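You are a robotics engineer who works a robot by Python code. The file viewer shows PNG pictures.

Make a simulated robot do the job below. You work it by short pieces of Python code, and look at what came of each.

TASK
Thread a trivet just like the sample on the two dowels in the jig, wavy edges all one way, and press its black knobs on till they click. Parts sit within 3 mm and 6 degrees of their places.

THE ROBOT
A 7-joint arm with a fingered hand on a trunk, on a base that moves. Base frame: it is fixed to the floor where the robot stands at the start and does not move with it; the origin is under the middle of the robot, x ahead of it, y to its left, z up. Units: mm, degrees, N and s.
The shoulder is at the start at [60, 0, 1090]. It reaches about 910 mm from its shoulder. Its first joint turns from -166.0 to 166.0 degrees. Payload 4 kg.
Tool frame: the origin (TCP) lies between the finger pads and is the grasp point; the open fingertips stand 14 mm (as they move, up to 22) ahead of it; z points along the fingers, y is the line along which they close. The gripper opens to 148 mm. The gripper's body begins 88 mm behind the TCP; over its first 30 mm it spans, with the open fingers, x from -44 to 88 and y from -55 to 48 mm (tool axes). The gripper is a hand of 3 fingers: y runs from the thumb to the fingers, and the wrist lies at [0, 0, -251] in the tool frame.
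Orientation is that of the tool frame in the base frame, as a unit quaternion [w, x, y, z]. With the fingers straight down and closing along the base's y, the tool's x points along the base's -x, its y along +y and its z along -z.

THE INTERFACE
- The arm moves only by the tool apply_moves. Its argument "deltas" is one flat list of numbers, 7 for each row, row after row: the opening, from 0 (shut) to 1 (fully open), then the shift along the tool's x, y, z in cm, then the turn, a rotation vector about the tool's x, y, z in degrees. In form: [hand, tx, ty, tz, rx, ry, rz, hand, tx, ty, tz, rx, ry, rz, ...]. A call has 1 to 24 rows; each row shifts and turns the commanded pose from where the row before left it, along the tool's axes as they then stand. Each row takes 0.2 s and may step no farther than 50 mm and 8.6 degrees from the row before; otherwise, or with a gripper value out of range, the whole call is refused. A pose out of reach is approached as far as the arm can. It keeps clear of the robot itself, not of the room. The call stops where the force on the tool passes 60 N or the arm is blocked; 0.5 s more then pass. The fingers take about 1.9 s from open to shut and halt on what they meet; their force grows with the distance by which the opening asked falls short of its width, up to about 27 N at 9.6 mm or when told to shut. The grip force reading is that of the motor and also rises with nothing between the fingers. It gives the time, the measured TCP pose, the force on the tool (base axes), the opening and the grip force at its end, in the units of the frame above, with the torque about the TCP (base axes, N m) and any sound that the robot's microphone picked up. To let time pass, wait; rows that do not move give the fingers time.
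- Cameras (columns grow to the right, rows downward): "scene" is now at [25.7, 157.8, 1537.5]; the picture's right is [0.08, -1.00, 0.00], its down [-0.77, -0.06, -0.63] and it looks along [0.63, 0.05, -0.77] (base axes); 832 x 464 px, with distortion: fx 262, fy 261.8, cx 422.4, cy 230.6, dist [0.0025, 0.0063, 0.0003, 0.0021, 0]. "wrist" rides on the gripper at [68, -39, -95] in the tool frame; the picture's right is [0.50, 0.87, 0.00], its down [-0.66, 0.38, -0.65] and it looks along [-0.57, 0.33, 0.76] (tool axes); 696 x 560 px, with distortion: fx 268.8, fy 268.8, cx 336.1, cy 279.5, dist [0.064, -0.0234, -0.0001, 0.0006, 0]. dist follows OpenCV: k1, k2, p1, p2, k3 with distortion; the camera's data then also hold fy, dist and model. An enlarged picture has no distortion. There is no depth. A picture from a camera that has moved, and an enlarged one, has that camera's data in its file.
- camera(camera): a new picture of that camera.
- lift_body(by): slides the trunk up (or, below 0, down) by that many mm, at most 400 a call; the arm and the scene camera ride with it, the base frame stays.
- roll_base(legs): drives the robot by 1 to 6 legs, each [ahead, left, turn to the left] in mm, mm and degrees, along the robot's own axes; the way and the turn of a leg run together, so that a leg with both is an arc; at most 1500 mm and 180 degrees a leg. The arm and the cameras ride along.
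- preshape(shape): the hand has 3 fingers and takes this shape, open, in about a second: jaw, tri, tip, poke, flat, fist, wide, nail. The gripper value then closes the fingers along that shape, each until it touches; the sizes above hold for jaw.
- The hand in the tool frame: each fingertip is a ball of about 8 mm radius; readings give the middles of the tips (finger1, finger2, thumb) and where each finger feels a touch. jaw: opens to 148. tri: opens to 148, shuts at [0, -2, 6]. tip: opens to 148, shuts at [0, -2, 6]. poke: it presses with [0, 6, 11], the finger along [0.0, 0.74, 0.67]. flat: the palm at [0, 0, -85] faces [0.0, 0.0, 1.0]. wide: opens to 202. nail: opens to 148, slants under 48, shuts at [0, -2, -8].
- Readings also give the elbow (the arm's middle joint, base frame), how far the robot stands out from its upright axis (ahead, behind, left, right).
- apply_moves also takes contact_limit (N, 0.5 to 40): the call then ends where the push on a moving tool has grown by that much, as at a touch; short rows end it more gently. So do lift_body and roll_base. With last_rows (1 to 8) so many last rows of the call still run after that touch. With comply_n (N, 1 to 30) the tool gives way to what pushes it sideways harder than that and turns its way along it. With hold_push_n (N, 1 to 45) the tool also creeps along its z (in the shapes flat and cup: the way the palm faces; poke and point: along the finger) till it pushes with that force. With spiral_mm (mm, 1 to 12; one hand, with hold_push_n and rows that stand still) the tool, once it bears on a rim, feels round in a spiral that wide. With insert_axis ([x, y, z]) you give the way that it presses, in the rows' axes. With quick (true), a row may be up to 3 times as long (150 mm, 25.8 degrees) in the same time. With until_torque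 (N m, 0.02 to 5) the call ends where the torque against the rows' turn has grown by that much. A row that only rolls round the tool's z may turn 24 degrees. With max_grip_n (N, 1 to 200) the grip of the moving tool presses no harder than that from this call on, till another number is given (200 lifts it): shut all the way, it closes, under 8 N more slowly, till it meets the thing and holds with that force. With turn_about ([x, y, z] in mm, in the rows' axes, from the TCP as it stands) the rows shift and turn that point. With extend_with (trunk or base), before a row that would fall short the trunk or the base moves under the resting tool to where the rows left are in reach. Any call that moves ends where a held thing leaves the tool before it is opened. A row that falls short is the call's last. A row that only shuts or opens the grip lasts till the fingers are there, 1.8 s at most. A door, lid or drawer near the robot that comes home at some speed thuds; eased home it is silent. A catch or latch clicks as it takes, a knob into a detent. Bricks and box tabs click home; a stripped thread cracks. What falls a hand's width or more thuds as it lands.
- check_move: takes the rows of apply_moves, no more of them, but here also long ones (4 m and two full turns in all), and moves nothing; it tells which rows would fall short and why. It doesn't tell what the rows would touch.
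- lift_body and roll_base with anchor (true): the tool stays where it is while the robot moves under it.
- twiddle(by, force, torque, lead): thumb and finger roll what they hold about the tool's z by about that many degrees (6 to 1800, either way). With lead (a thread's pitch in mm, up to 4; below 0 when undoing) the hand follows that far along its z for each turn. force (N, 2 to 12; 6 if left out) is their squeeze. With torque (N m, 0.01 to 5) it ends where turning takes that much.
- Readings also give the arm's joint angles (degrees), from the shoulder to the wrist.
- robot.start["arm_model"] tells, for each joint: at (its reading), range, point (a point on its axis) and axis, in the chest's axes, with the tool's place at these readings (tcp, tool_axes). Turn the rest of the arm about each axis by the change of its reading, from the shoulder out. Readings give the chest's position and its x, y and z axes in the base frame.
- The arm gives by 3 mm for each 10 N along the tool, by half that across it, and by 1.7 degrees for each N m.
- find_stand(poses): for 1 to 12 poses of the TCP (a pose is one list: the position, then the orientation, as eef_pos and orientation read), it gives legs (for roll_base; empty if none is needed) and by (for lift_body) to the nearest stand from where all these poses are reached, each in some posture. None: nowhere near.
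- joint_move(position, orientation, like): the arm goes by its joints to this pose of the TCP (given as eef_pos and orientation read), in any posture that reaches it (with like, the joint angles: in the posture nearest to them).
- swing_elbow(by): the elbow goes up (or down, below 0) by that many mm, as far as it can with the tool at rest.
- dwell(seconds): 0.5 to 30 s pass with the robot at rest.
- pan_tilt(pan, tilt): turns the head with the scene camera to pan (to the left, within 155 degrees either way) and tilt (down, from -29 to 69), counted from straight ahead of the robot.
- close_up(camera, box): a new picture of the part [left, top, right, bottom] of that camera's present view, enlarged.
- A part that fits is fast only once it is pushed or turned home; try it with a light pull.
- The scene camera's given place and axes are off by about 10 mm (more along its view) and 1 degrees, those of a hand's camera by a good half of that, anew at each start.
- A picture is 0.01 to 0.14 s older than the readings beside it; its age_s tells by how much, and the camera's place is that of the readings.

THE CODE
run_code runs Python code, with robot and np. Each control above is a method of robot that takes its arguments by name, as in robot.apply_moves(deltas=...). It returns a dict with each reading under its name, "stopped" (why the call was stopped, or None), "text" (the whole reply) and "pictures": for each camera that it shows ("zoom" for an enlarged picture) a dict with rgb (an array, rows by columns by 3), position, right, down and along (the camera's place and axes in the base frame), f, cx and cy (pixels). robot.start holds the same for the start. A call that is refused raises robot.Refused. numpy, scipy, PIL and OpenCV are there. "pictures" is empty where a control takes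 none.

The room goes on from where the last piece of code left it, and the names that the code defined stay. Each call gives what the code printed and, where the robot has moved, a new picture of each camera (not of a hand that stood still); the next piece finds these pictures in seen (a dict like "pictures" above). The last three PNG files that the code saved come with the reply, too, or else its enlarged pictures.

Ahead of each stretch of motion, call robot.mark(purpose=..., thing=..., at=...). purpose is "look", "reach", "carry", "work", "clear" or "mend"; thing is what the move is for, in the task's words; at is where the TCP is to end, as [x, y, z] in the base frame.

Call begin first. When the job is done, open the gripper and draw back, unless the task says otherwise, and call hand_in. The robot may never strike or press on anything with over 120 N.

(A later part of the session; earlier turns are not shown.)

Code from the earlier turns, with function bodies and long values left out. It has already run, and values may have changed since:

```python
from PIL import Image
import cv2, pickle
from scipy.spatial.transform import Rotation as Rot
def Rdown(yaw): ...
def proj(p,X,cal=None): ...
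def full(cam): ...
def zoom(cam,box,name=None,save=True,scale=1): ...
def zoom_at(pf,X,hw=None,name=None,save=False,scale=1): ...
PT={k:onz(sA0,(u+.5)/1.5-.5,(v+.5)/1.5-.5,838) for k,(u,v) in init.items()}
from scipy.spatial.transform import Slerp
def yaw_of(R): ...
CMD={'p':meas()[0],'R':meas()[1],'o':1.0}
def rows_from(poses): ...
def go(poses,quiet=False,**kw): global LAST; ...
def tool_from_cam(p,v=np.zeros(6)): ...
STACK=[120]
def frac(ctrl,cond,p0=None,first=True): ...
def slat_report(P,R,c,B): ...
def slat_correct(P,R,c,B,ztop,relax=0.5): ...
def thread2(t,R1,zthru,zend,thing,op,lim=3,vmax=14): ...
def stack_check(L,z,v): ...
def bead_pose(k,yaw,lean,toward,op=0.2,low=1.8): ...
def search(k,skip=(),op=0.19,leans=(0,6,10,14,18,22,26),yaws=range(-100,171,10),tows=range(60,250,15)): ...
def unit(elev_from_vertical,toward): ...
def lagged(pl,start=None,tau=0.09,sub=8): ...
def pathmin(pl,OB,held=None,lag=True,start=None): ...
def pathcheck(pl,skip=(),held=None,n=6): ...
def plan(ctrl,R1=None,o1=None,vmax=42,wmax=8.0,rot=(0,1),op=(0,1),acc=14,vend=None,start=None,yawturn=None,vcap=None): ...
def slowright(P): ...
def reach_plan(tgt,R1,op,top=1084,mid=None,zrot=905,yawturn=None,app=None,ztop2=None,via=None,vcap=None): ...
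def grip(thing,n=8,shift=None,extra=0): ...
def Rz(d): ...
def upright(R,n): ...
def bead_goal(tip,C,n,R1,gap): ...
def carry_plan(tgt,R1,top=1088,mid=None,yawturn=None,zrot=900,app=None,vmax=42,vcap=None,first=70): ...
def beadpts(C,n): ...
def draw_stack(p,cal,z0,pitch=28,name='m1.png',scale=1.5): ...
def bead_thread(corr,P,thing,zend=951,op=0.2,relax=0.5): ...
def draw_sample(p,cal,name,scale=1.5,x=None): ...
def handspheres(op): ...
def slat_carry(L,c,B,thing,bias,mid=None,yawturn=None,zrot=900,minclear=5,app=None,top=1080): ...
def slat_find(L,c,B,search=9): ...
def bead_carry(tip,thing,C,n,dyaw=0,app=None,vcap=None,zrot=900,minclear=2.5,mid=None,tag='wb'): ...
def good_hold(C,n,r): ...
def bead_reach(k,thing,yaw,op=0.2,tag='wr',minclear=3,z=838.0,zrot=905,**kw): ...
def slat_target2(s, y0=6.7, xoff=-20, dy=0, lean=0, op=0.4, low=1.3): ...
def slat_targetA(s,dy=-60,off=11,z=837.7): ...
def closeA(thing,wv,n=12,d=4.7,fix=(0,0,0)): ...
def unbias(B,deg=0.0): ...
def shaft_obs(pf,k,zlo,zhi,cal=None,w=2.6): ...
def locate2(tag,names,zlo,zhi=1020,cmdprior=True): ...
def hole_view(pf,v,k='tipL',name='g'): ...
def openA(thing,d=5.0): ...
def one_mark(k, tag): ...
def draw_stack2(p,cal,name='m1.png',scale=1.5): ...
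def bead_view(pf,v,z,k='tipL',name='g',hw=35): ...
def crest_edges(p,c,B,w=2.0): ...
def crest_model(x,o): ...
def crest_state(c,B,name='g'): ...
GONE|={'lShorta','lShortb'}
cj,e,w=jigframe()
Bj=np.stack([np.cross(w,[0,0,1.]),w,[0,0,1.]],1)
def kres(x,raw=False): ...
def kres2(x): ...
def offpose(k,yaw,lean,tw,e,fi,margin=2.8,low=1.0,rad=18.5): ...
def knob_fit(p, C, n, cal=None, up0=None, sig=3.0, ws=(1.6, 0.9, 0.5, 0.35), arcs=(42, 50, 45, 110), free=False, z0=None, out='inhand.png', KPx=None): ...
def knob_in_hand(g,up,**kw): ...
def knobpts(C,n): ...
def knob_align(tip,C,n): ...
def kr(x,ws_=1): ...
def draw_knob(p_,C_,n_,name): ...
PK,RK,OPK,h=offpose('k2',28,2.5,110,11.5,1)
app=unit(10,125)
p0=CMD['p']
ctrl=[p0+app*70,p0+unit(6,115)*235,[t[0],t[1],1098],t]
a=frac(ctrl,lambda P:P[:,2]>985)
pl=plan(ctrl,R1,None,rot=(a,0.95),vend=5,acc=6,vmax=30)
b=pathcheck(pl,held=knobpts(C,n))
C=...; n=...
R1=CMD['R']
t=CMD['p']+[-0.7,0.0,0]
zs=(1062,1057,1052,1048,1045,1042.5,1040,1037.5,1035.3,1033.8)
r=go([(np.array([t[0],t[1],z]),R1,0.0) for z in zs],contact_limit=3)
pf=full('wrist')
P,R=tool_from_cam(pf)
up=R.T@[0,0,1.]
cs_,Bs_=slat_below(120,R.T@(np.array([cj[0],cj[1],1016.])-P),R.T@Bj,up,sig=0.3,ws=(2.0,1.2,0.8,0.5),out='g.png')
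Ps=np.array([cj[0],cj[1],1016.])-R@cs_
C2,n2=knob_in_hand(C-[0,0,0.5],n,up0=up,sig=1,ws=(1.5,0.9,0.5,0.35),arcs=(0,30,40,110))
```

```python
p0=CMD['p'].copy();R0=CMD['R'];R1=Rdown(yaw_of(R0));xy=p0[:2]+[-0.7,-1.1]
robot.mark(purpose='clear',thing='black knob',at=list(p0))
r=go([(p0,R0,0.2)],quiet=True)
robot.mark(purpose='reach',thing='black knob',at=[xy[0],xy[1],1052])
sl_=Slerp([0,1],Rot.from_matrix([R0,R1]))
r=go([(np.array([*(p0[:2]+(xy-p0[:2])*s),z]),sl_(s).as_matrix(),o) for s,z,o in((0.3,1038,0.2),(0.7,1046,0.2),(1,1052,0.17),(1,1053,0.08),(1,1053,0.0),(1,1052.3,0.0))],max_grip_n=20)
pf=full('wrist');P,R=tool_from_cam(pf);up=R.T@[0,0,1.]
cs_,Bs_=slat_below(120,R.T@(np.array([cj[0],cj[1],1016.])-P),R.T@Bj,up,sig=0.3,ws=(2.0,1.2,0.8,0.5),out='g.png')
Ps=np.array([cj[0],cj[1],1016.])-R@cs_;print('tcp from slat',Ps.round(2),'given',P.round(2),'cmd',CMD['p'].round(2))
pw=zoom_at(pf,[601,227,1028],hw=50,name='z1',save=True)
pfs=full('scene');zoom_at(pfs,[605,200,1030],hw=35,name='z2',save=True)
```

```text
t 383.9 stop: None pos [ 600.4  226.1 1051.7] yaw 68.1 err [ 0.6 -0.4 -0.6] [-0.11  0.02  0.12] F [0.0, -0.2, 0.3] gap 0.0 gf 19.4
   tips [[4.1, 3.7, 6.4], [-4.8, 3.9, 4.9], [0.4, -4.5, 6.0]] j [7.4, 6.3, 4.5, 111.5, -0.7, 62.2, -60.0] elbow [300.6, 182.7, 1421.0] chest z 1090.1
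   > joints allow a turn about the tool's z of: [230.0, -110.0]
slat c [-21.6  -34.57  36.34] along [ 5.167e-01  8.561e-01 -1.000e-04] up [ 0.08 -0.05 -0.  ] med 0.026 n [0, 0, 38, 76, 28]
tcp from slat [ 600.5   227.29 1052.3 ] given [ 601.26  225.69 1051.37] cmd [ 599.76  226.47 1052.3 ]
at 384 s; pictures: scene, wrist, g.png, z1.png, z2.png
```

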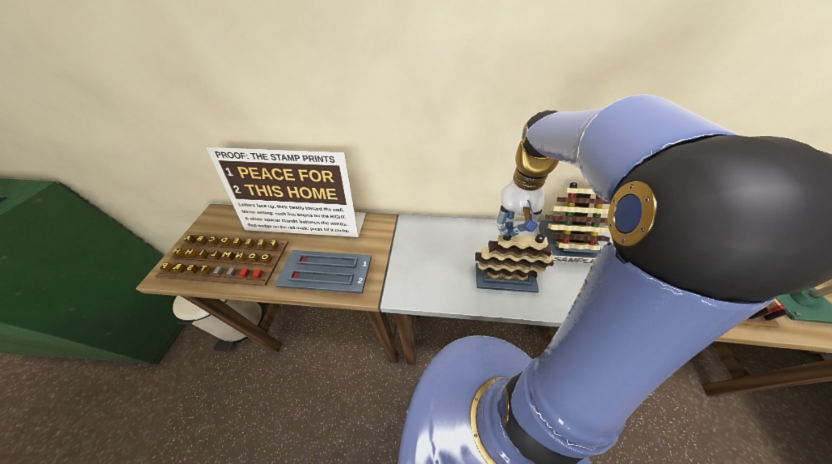

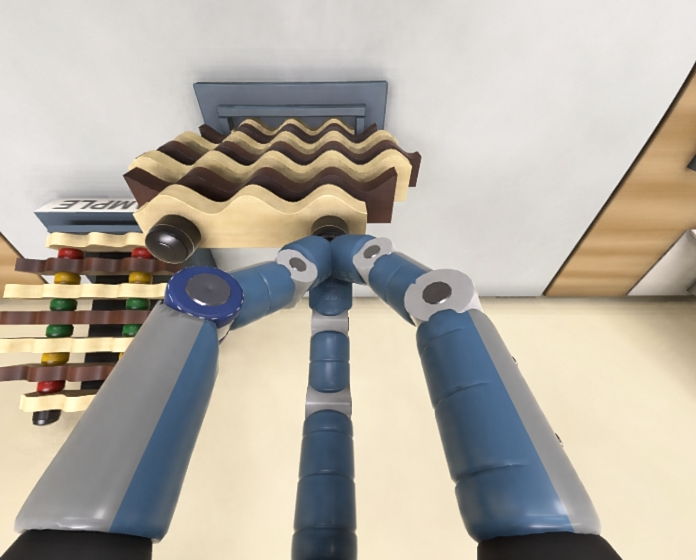

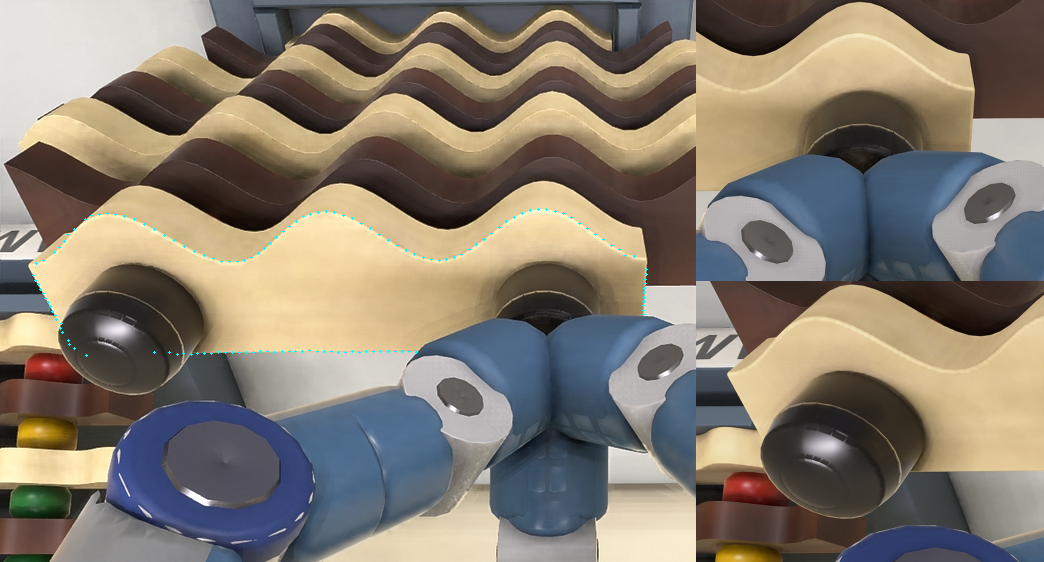

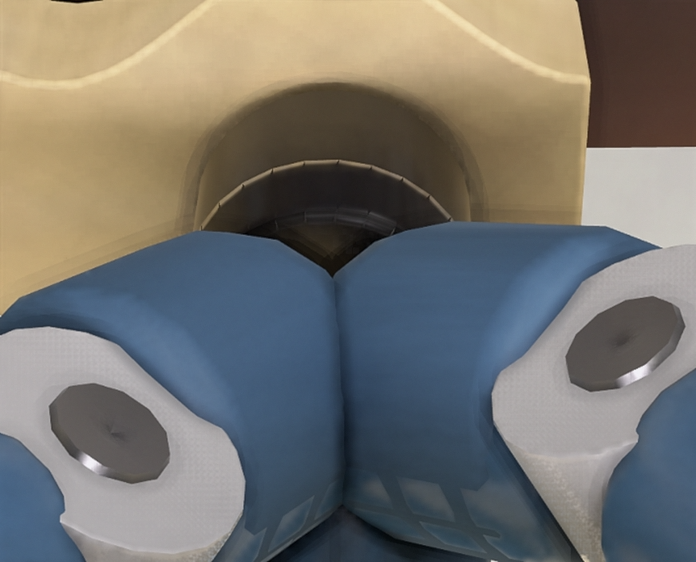

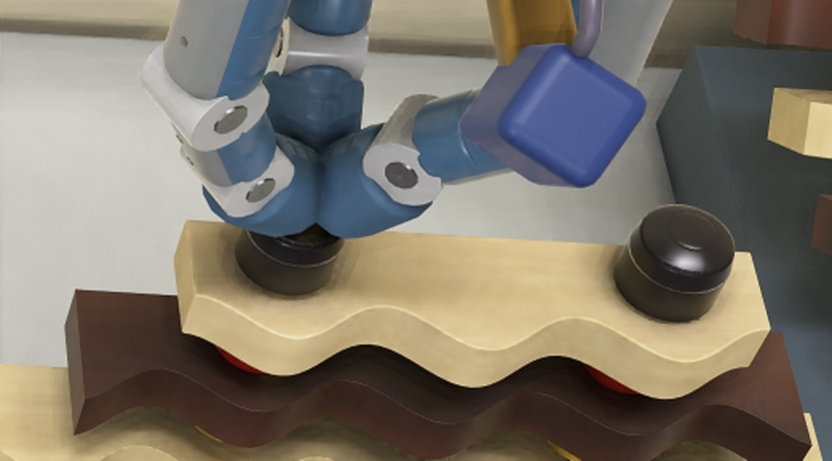

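```python
p0=CMD['p'].copy();R1=CMD['R']
robot.mark(purpose='work',thing='black knob',at=[p0[0],p0[1],1046])
r=go([(p0-[0,0,d],R1,0.0) for d in np.arange(1.5,18.1,1.5)],contact_limit=20)
pf=full('wrist');pw=zoom_at(pf,[601,227,1028],hw=50,name='z1',save=True)
```

```text
t 386.4 stop: stopped in row 10: the force on the tool changed by as much as was asked; the commanded pose now lies on the row's line, as far along as the tool got pos [ 601.3  226.6 1047.8] yaw 68.1 err [ 1.5  0.1 13.5] [-0.13 -0.09  0.12] F [0.2, 0.4, 2.5] gap 0.0 gf 4.8
   tips [[6.3, 3.2, 7.1], [-6.4, 2.2, 6.8], [-0.1, -6.7, 7.0]] j [7.3, 6.7, 4.5, 111.7, -0.7, 61.5, -59.9] elbow [301.8, 185.5, 1416.3] chest z 1089.8
   > joints allow a turn about the tool's z of: [230.0, -110.0]
   > heard: snap
   > stopped in row 10: the force on the tool changed by as much as was asked; the commanded pose now lies on the row's line, as far along as the tool got
at 386 s; pictures: scene, wrist, z1.png
```

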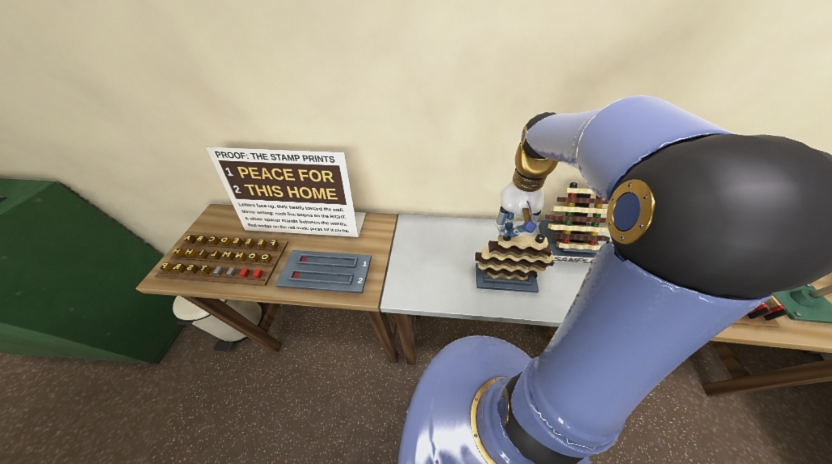

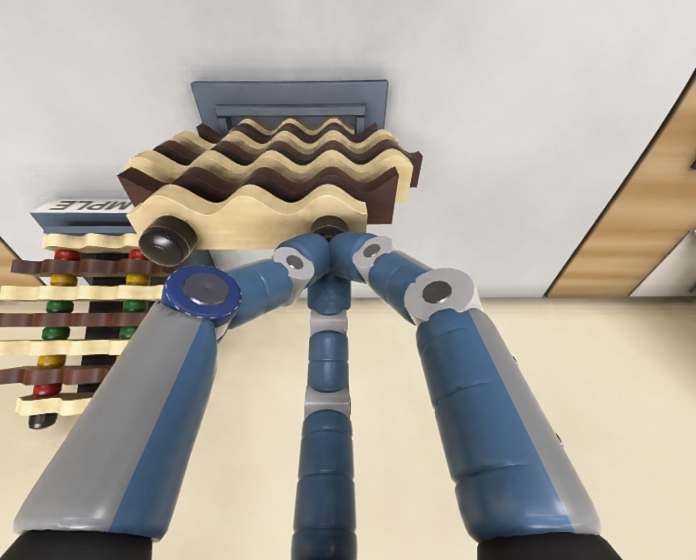

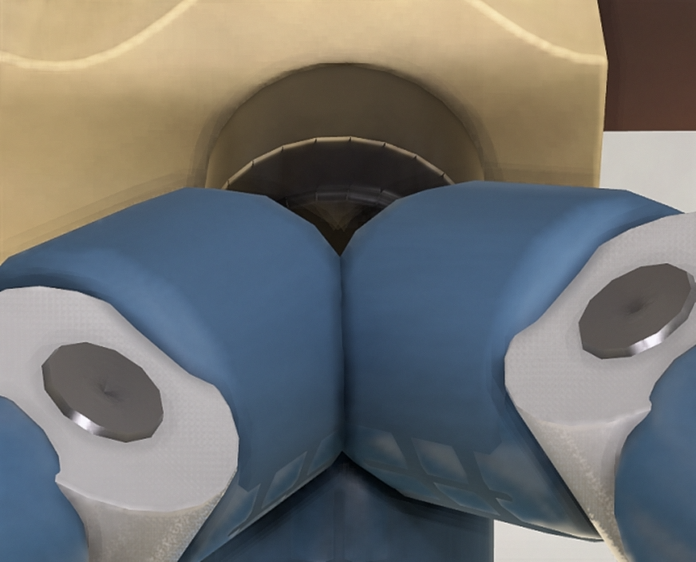

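```python
CMD.update(p=np.array([p0[0],p0[1],1047.6]),R=R1,o=0.0)
xy=p0[:2]
robot.mark(purpose='reach',thing='black knob',at=[xy[0],xy[1],1032])
r=go([(np.array([*xy,z]),R1,o) for z,o in((1050.5,0.0),(1051.5,0.1),(1051.5,0.2),(1050,0.2),(1044,0.2),(1037,0.2),(1033,0.2),(1031.9,0.2))],max_grip_n=7)
pf=full('wrist');P,R=tool_from_cam(pf);up=R.T@[0,0,1.]
C2,n2=knob_in_hand(R.T@(np.array([*PT['tipL'][:2],1015.7])-P),up,up0=up,sig=1,ws=(2.2,1.5,0.9,0.5,0.35),arcs=(0,60,50,110))
print('knob base',(P+R@C2).round(2))
```

```text
t 389.4 stop: None pos [ 602.2  226.9 1031.4] yaw 68.1 err [ 2.4  0.4 -0.5] [-0.11  0.02  0.12] F [0.2, 0.1, 0.4] gap 29.1 gf 0.1
   tips [[20.4, 11.9, 6.2], [-20.4, 11.0, 6.2], [-0.5, -23.0, 6.0]] j [7.3, 7.8, 4.5, 113.5, -0.9, 58.7, -59.8] elbow [307.5, 187.5, 1417.6] chest z 1090.1
   > joints allow a turn about the tool's z of: [230.0, -110.0]
knob base [ 0.    0.14 14.99] tilt [ 0.3 -0.3  0. ] med 0.015 n [40, 33, 73] 
knob base [ 601.45  226.82 1016.12]
at 389 s; pictures: scene, wrist, inhand.png
```

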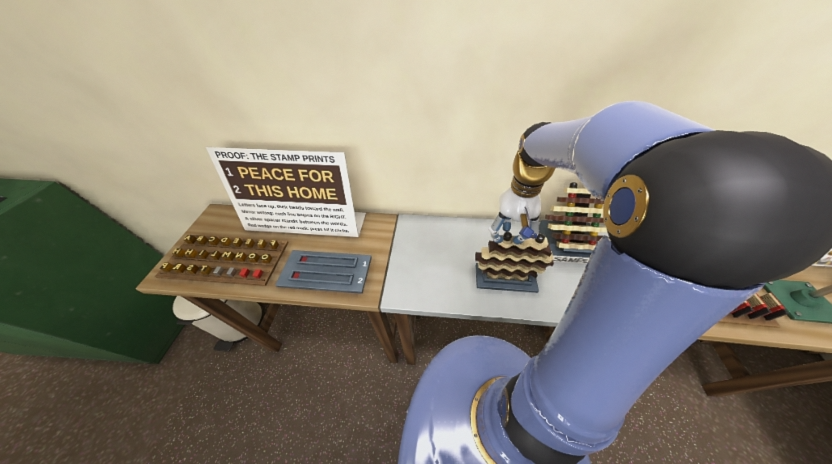

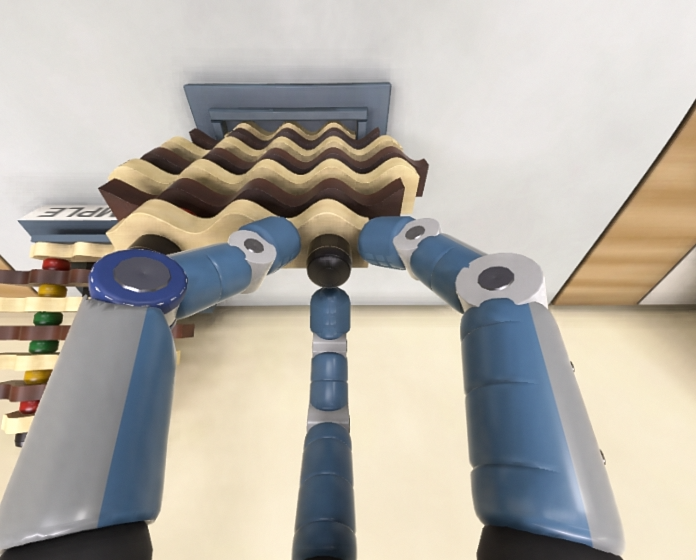

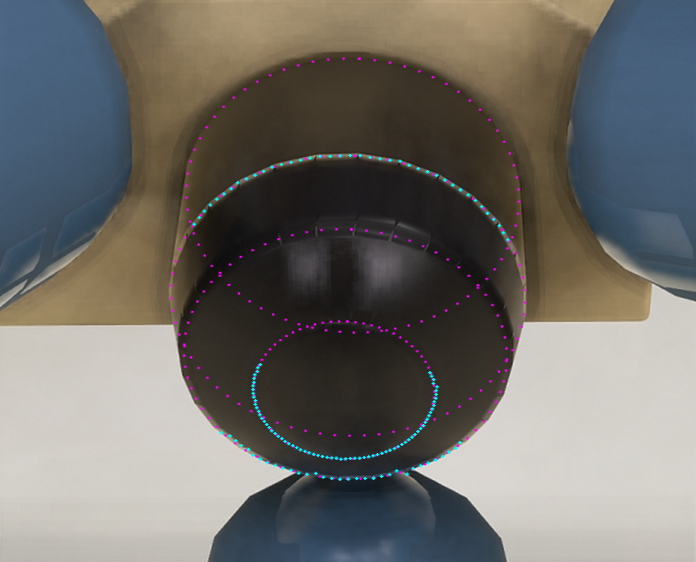

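```python
p0=CMD['p'].copy();R1=CMD['R']
r=grip('black knob',7,extra=1)
robot.mark(purpose='work',thing='black knob',at=list(p0+[0,0,3]))
r=go([(p0+[0,0,d],R1,0.0) for d in (1,2,3,3,3,3)],contact_limit=5.5)
pf=full('wrist');P,R=tool_from_cam(pf)
C3,n3=knob_in_hand(C2,up,up0=up,sig=1,ws=(1.5,0.9,0.5,0.35),arcs=(0,30,40,110))
print('knob base',(P+R@C3).round(2))
```

```text
t 390.7 stop: None pos [ 602.1  226.6 1031.3] yaw 68.1 err [ 2.3  0.1 -0.6] [-0.11  0.02  0.12] F [-0.1, -1.1, -0.1] gap 15.9 gf 7.1
   tips [[14.0, 8.6, 4.5], [-13.5, 9.0, 6.3], [0.0, -16.0, 6.4]] j [7.3, 7.8, 4.5, 113.5, -0.9, 58.6, -59.8] elbow [307.5, 187.5, 1417.6] chest z 1090.0
   > mean force: [-0.34, -0.55, 0.29]
   > touch: [[9.1, 6.2, 5.8], [-10.2, 5.5, 6.5], [-1.0, -8.7, 6.0]]
   > joints allow a turn about the tool's z of: [230.0, -110.0]
t 392.0 stop: None pos [ 601.1  225.6 1033.1] yaw 68.1 err [ 1.3 -0.9 -1.8] [-0.11  0.02  0.12] F [-0.2, -0.7, -2.8] gap 15.8 gf 7.7
   tips [[14.0, 8.6, 4.5], [-13.5, 9.0, 6.3], [0.0, -16.0, 6.4]] j [7.3, 7.6, 4.4, 113.3, -0.9, 59.1, -59.9] elbow [307.8, 183.9, 1417.6] chest z 1090.0
   > mean force: [-0.07, -0.39, -3.15]
   > touch: [[8.4, 5.0, 7.4], [-10.4, 6.2, 6.4], [-0.4, -9.0, 6.8]]
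   > joints allow a turn about the tool's z of: [230.0, -110.0]
knob base [-0.1   1.08 15.5 ] tilt [-1.   0.3  0. ] med 0.013 n [19, 26, 73] 
knob base [ 601.94  226.6  1016.68]
at 392 s; pictures: scene, wrist, inhand.png
```

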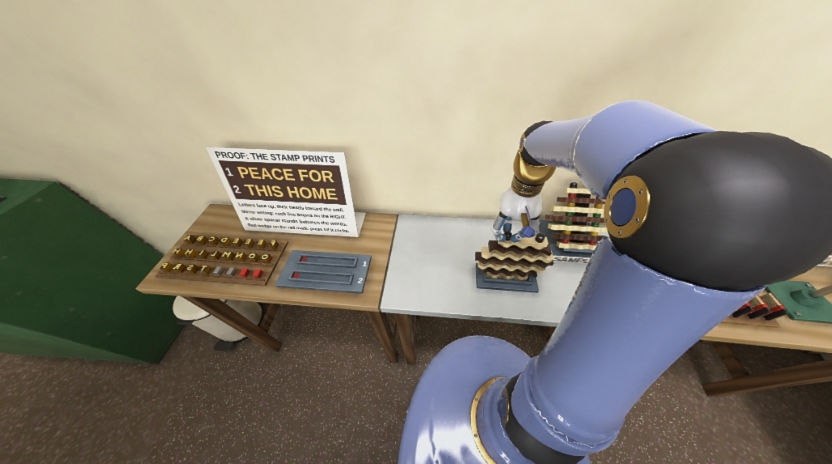

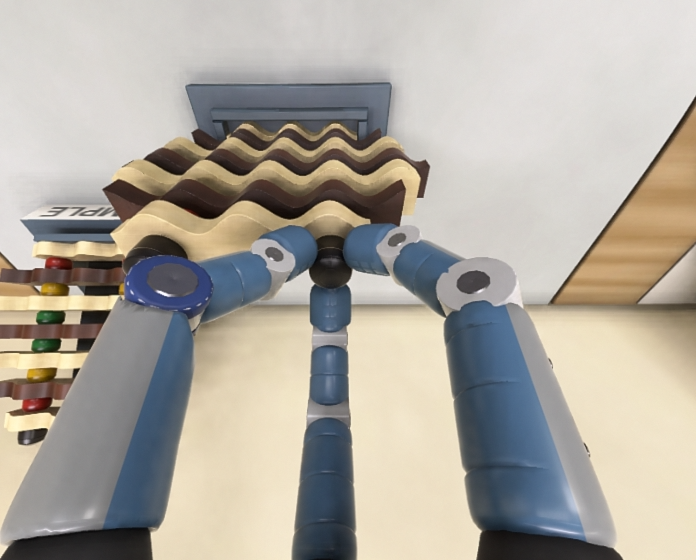

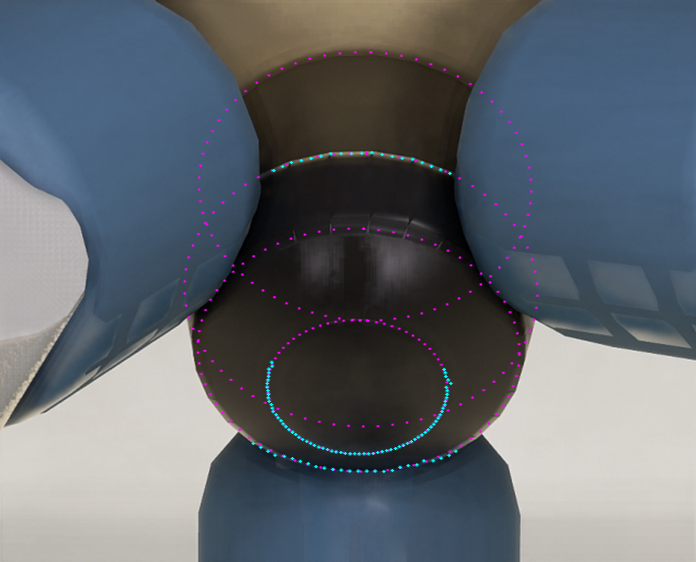

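```python
R1=CMD['R'];p1=CMD['p']-[0,0,2.5];t=np.array([545.,215.,1125.])
PT['k2']=np.array([*PT['tipL'][:2],1034.0]);GONE.discard('k2')
robot.mark(purpose='clear',thing='trivet',at=list(t))
r=go([(p1,R1,0.0),(p1,R1,0.24)],quiet=True)
ctrl=[[p1[0],p1[1],1070],[p1[0]-8,p1[1]-1,1105],t]
a=frac(ctrl,lambda P:P[:,2]>1055)
pl=plan(ctrl,R1,1.0,op=(a,1),vmax=24,acc=8)
b=pathcheck(pl,n=5)
txt=robot.check_move(deltas=rows_from(pl))['text'];print(txt)
if 'every row is in reach' in txt:
    r=go(pl,max_grip_n=200)
    pf=full('wrist');pfs=full('scene')
    zoom_at(pfs,[660,110,960],hw=85,name='z1',save=True)
    zoom_at(pf,[607,187,940],hw=130,name='z2',save=True)
```

```text
8 rows; clearance [('fing-stack', 3.1, '~z1032'), ('fing-k2', 6.0, '~z1037'), ('fing-k1', 36.8, '~z1035'), ('palm-k2', 82.7, '~z1032'), ('cam-k2', 104.8, '~z1032')]
every row is in reach
fingertips at the last pose, as now bent (base frame): [[530.0, 235.0, 1118.0], [571.0, 218.0, 1118.0], [536.0, 190.0, 1118.0]]
t 395.6 stop: None pos [ 545.3  216.5 1123.4] yaw 68.1 err [ 0.3  1.5 -1.6] [-0.13 -0.09  0.12] F [-0.1, 0.0, 0.4] gap 98.3 gf 0.0
   tips [[48.8, 28.6, 7.3], [-49.3, 28.5, 6.0], [-0.2, -56.7, 6.8]] j [7.9, -6.3, 3.7, 112.2, 0.3, 73.9, -61.7] elbow [224.6, 179.5, 1427.2] chest z 1090.1
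   > joints allow a turn about the tool's z of: [230.0, -110.0]
at 396 s; pictures: scene, wrist, z1.png, z2.png
```

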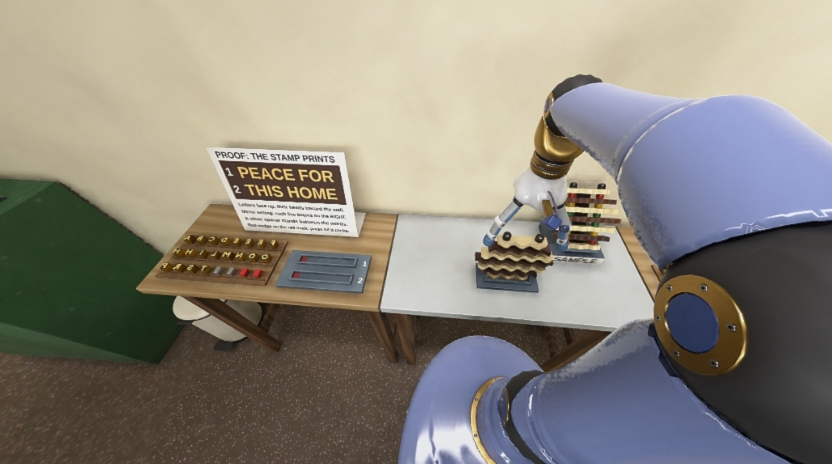

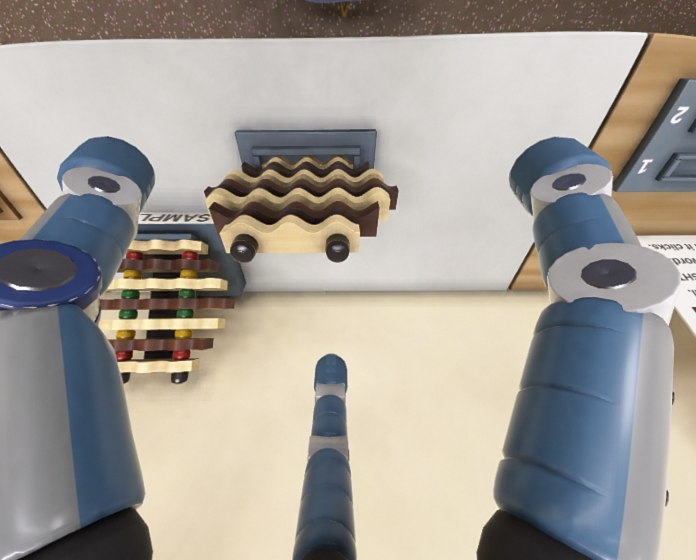

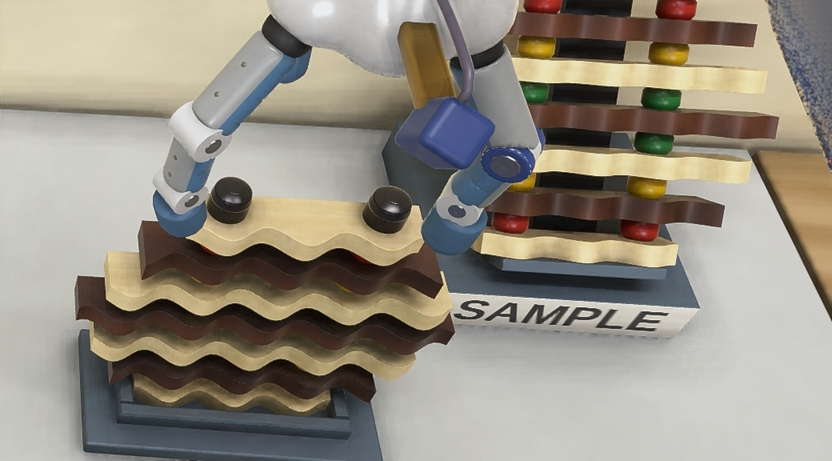

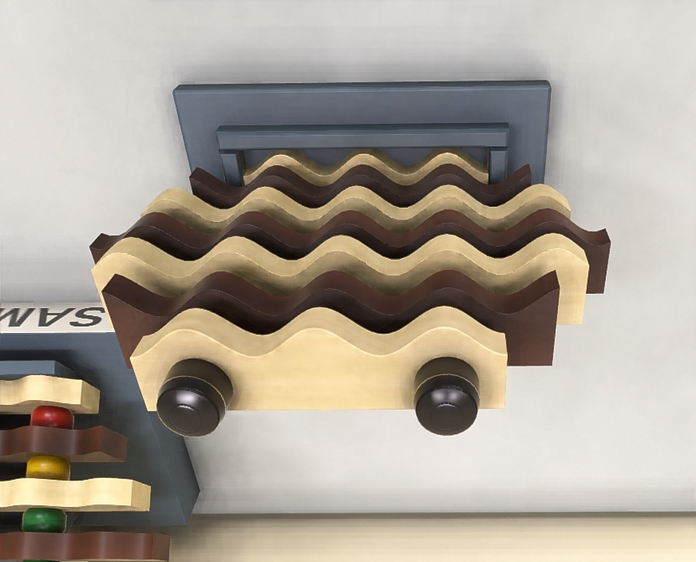

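```python
pf=full('wrist');P,R=tool_from_cam(pf);up=R.T@[0,0,1.]
cs_,Bs_=slat_below(120,R.T@(np.array([cj[0],cj[1],1016.])-P),R.T@Bj,up,sig=0.3,ws=(2.5,1.5,0.8,0.5),out='x.png')
Ps=np.array([cj[0],cj[1],1016.])-R@cs_;print(Ps-P)
p=zoom_at(pf,[607,187,940],hw=115);im=cv2.resize(p['rgb'],None,fx=1.5,fy=1.5,interpolation=cv2.INTER_CUBIC)
for i,L in enumerate(STACK):
    xs=np.linspace(-L/2,L/2,45);X=np.array([cj[0],cj[1],848+28*i-14])+xs[:,None]*Bj[:,0]+(15+5*np.cos(2*np.pi*xs/40))[:,None]*Bj[:,1]-(Ps-P)
    for u,v_ in (proj(p,X)+.5)*1.5-.5:cv2.circle(im,(int(u*16),int(v_*16)),22,(0,255,255),-1,cv2.LINE_AA,4)
Image.fromarray(im).save('m1.png')
z=zoom('wrist',[70,205,280,395]);Image.fromarray(z['rgb'][::-1,::-1]).save('z1.png')
zoom('scene',[370,165,680,340],'z2')
```

```text
slat c [-67.42  -3.   108.6 ] along [ 0.5167  0.8562 -0.0025] up [-0.   -0.17 -0.  ] med 0.022 n [0, 2, 54, 78, 36]
[-0.11529735 -0.20409896  1.19394683]
at 396 s; pictures: m1.png, z1.png, z2.png
```

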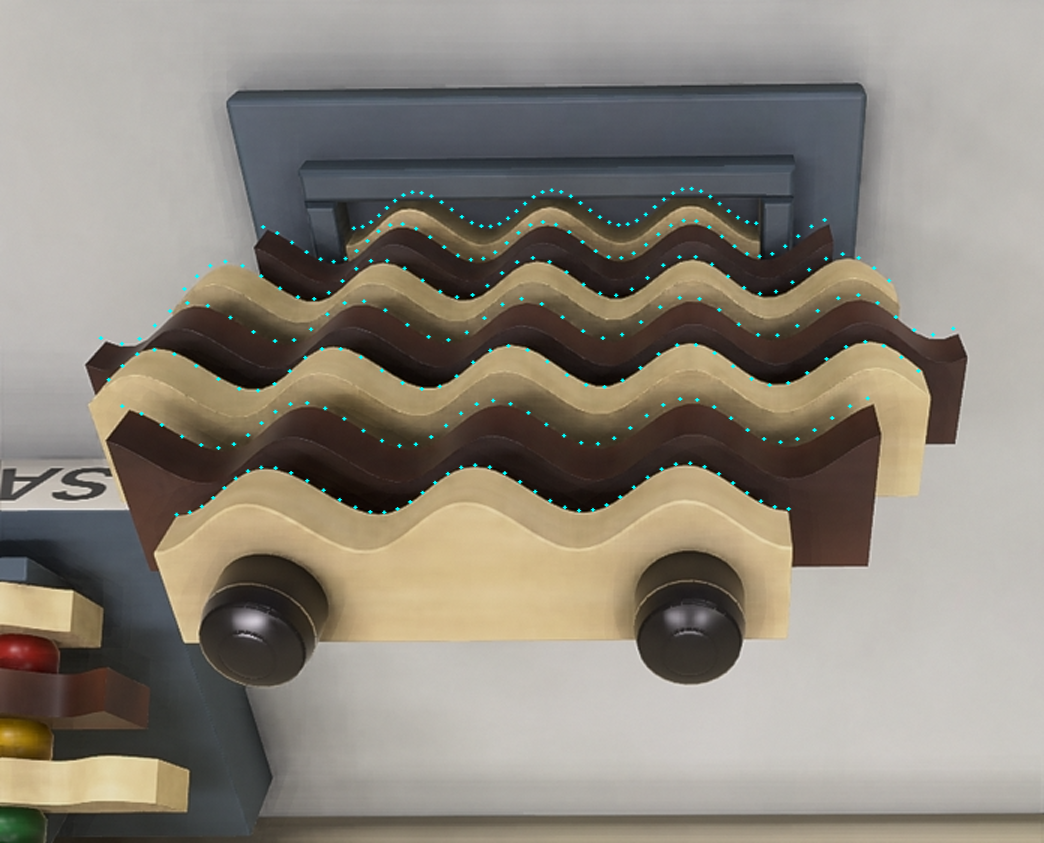

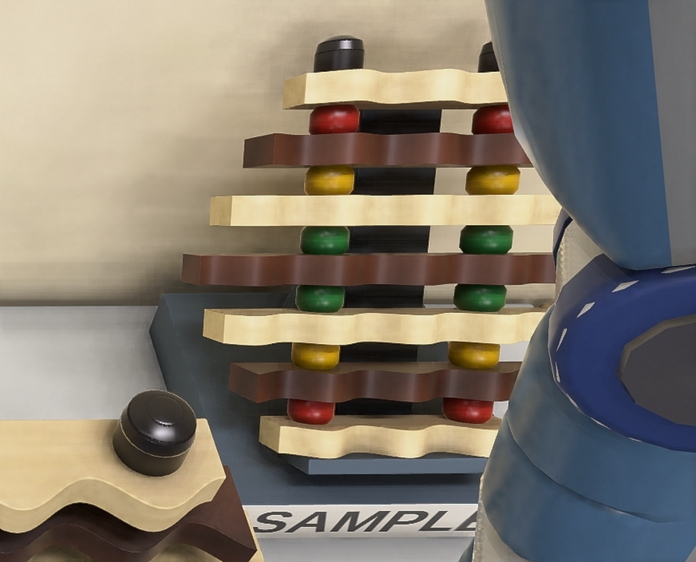

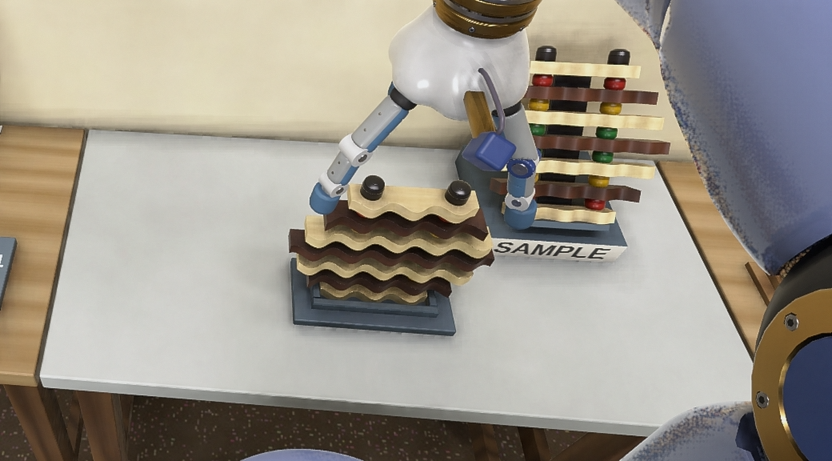

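Request:
hand_in()

```text
Handed in.
```

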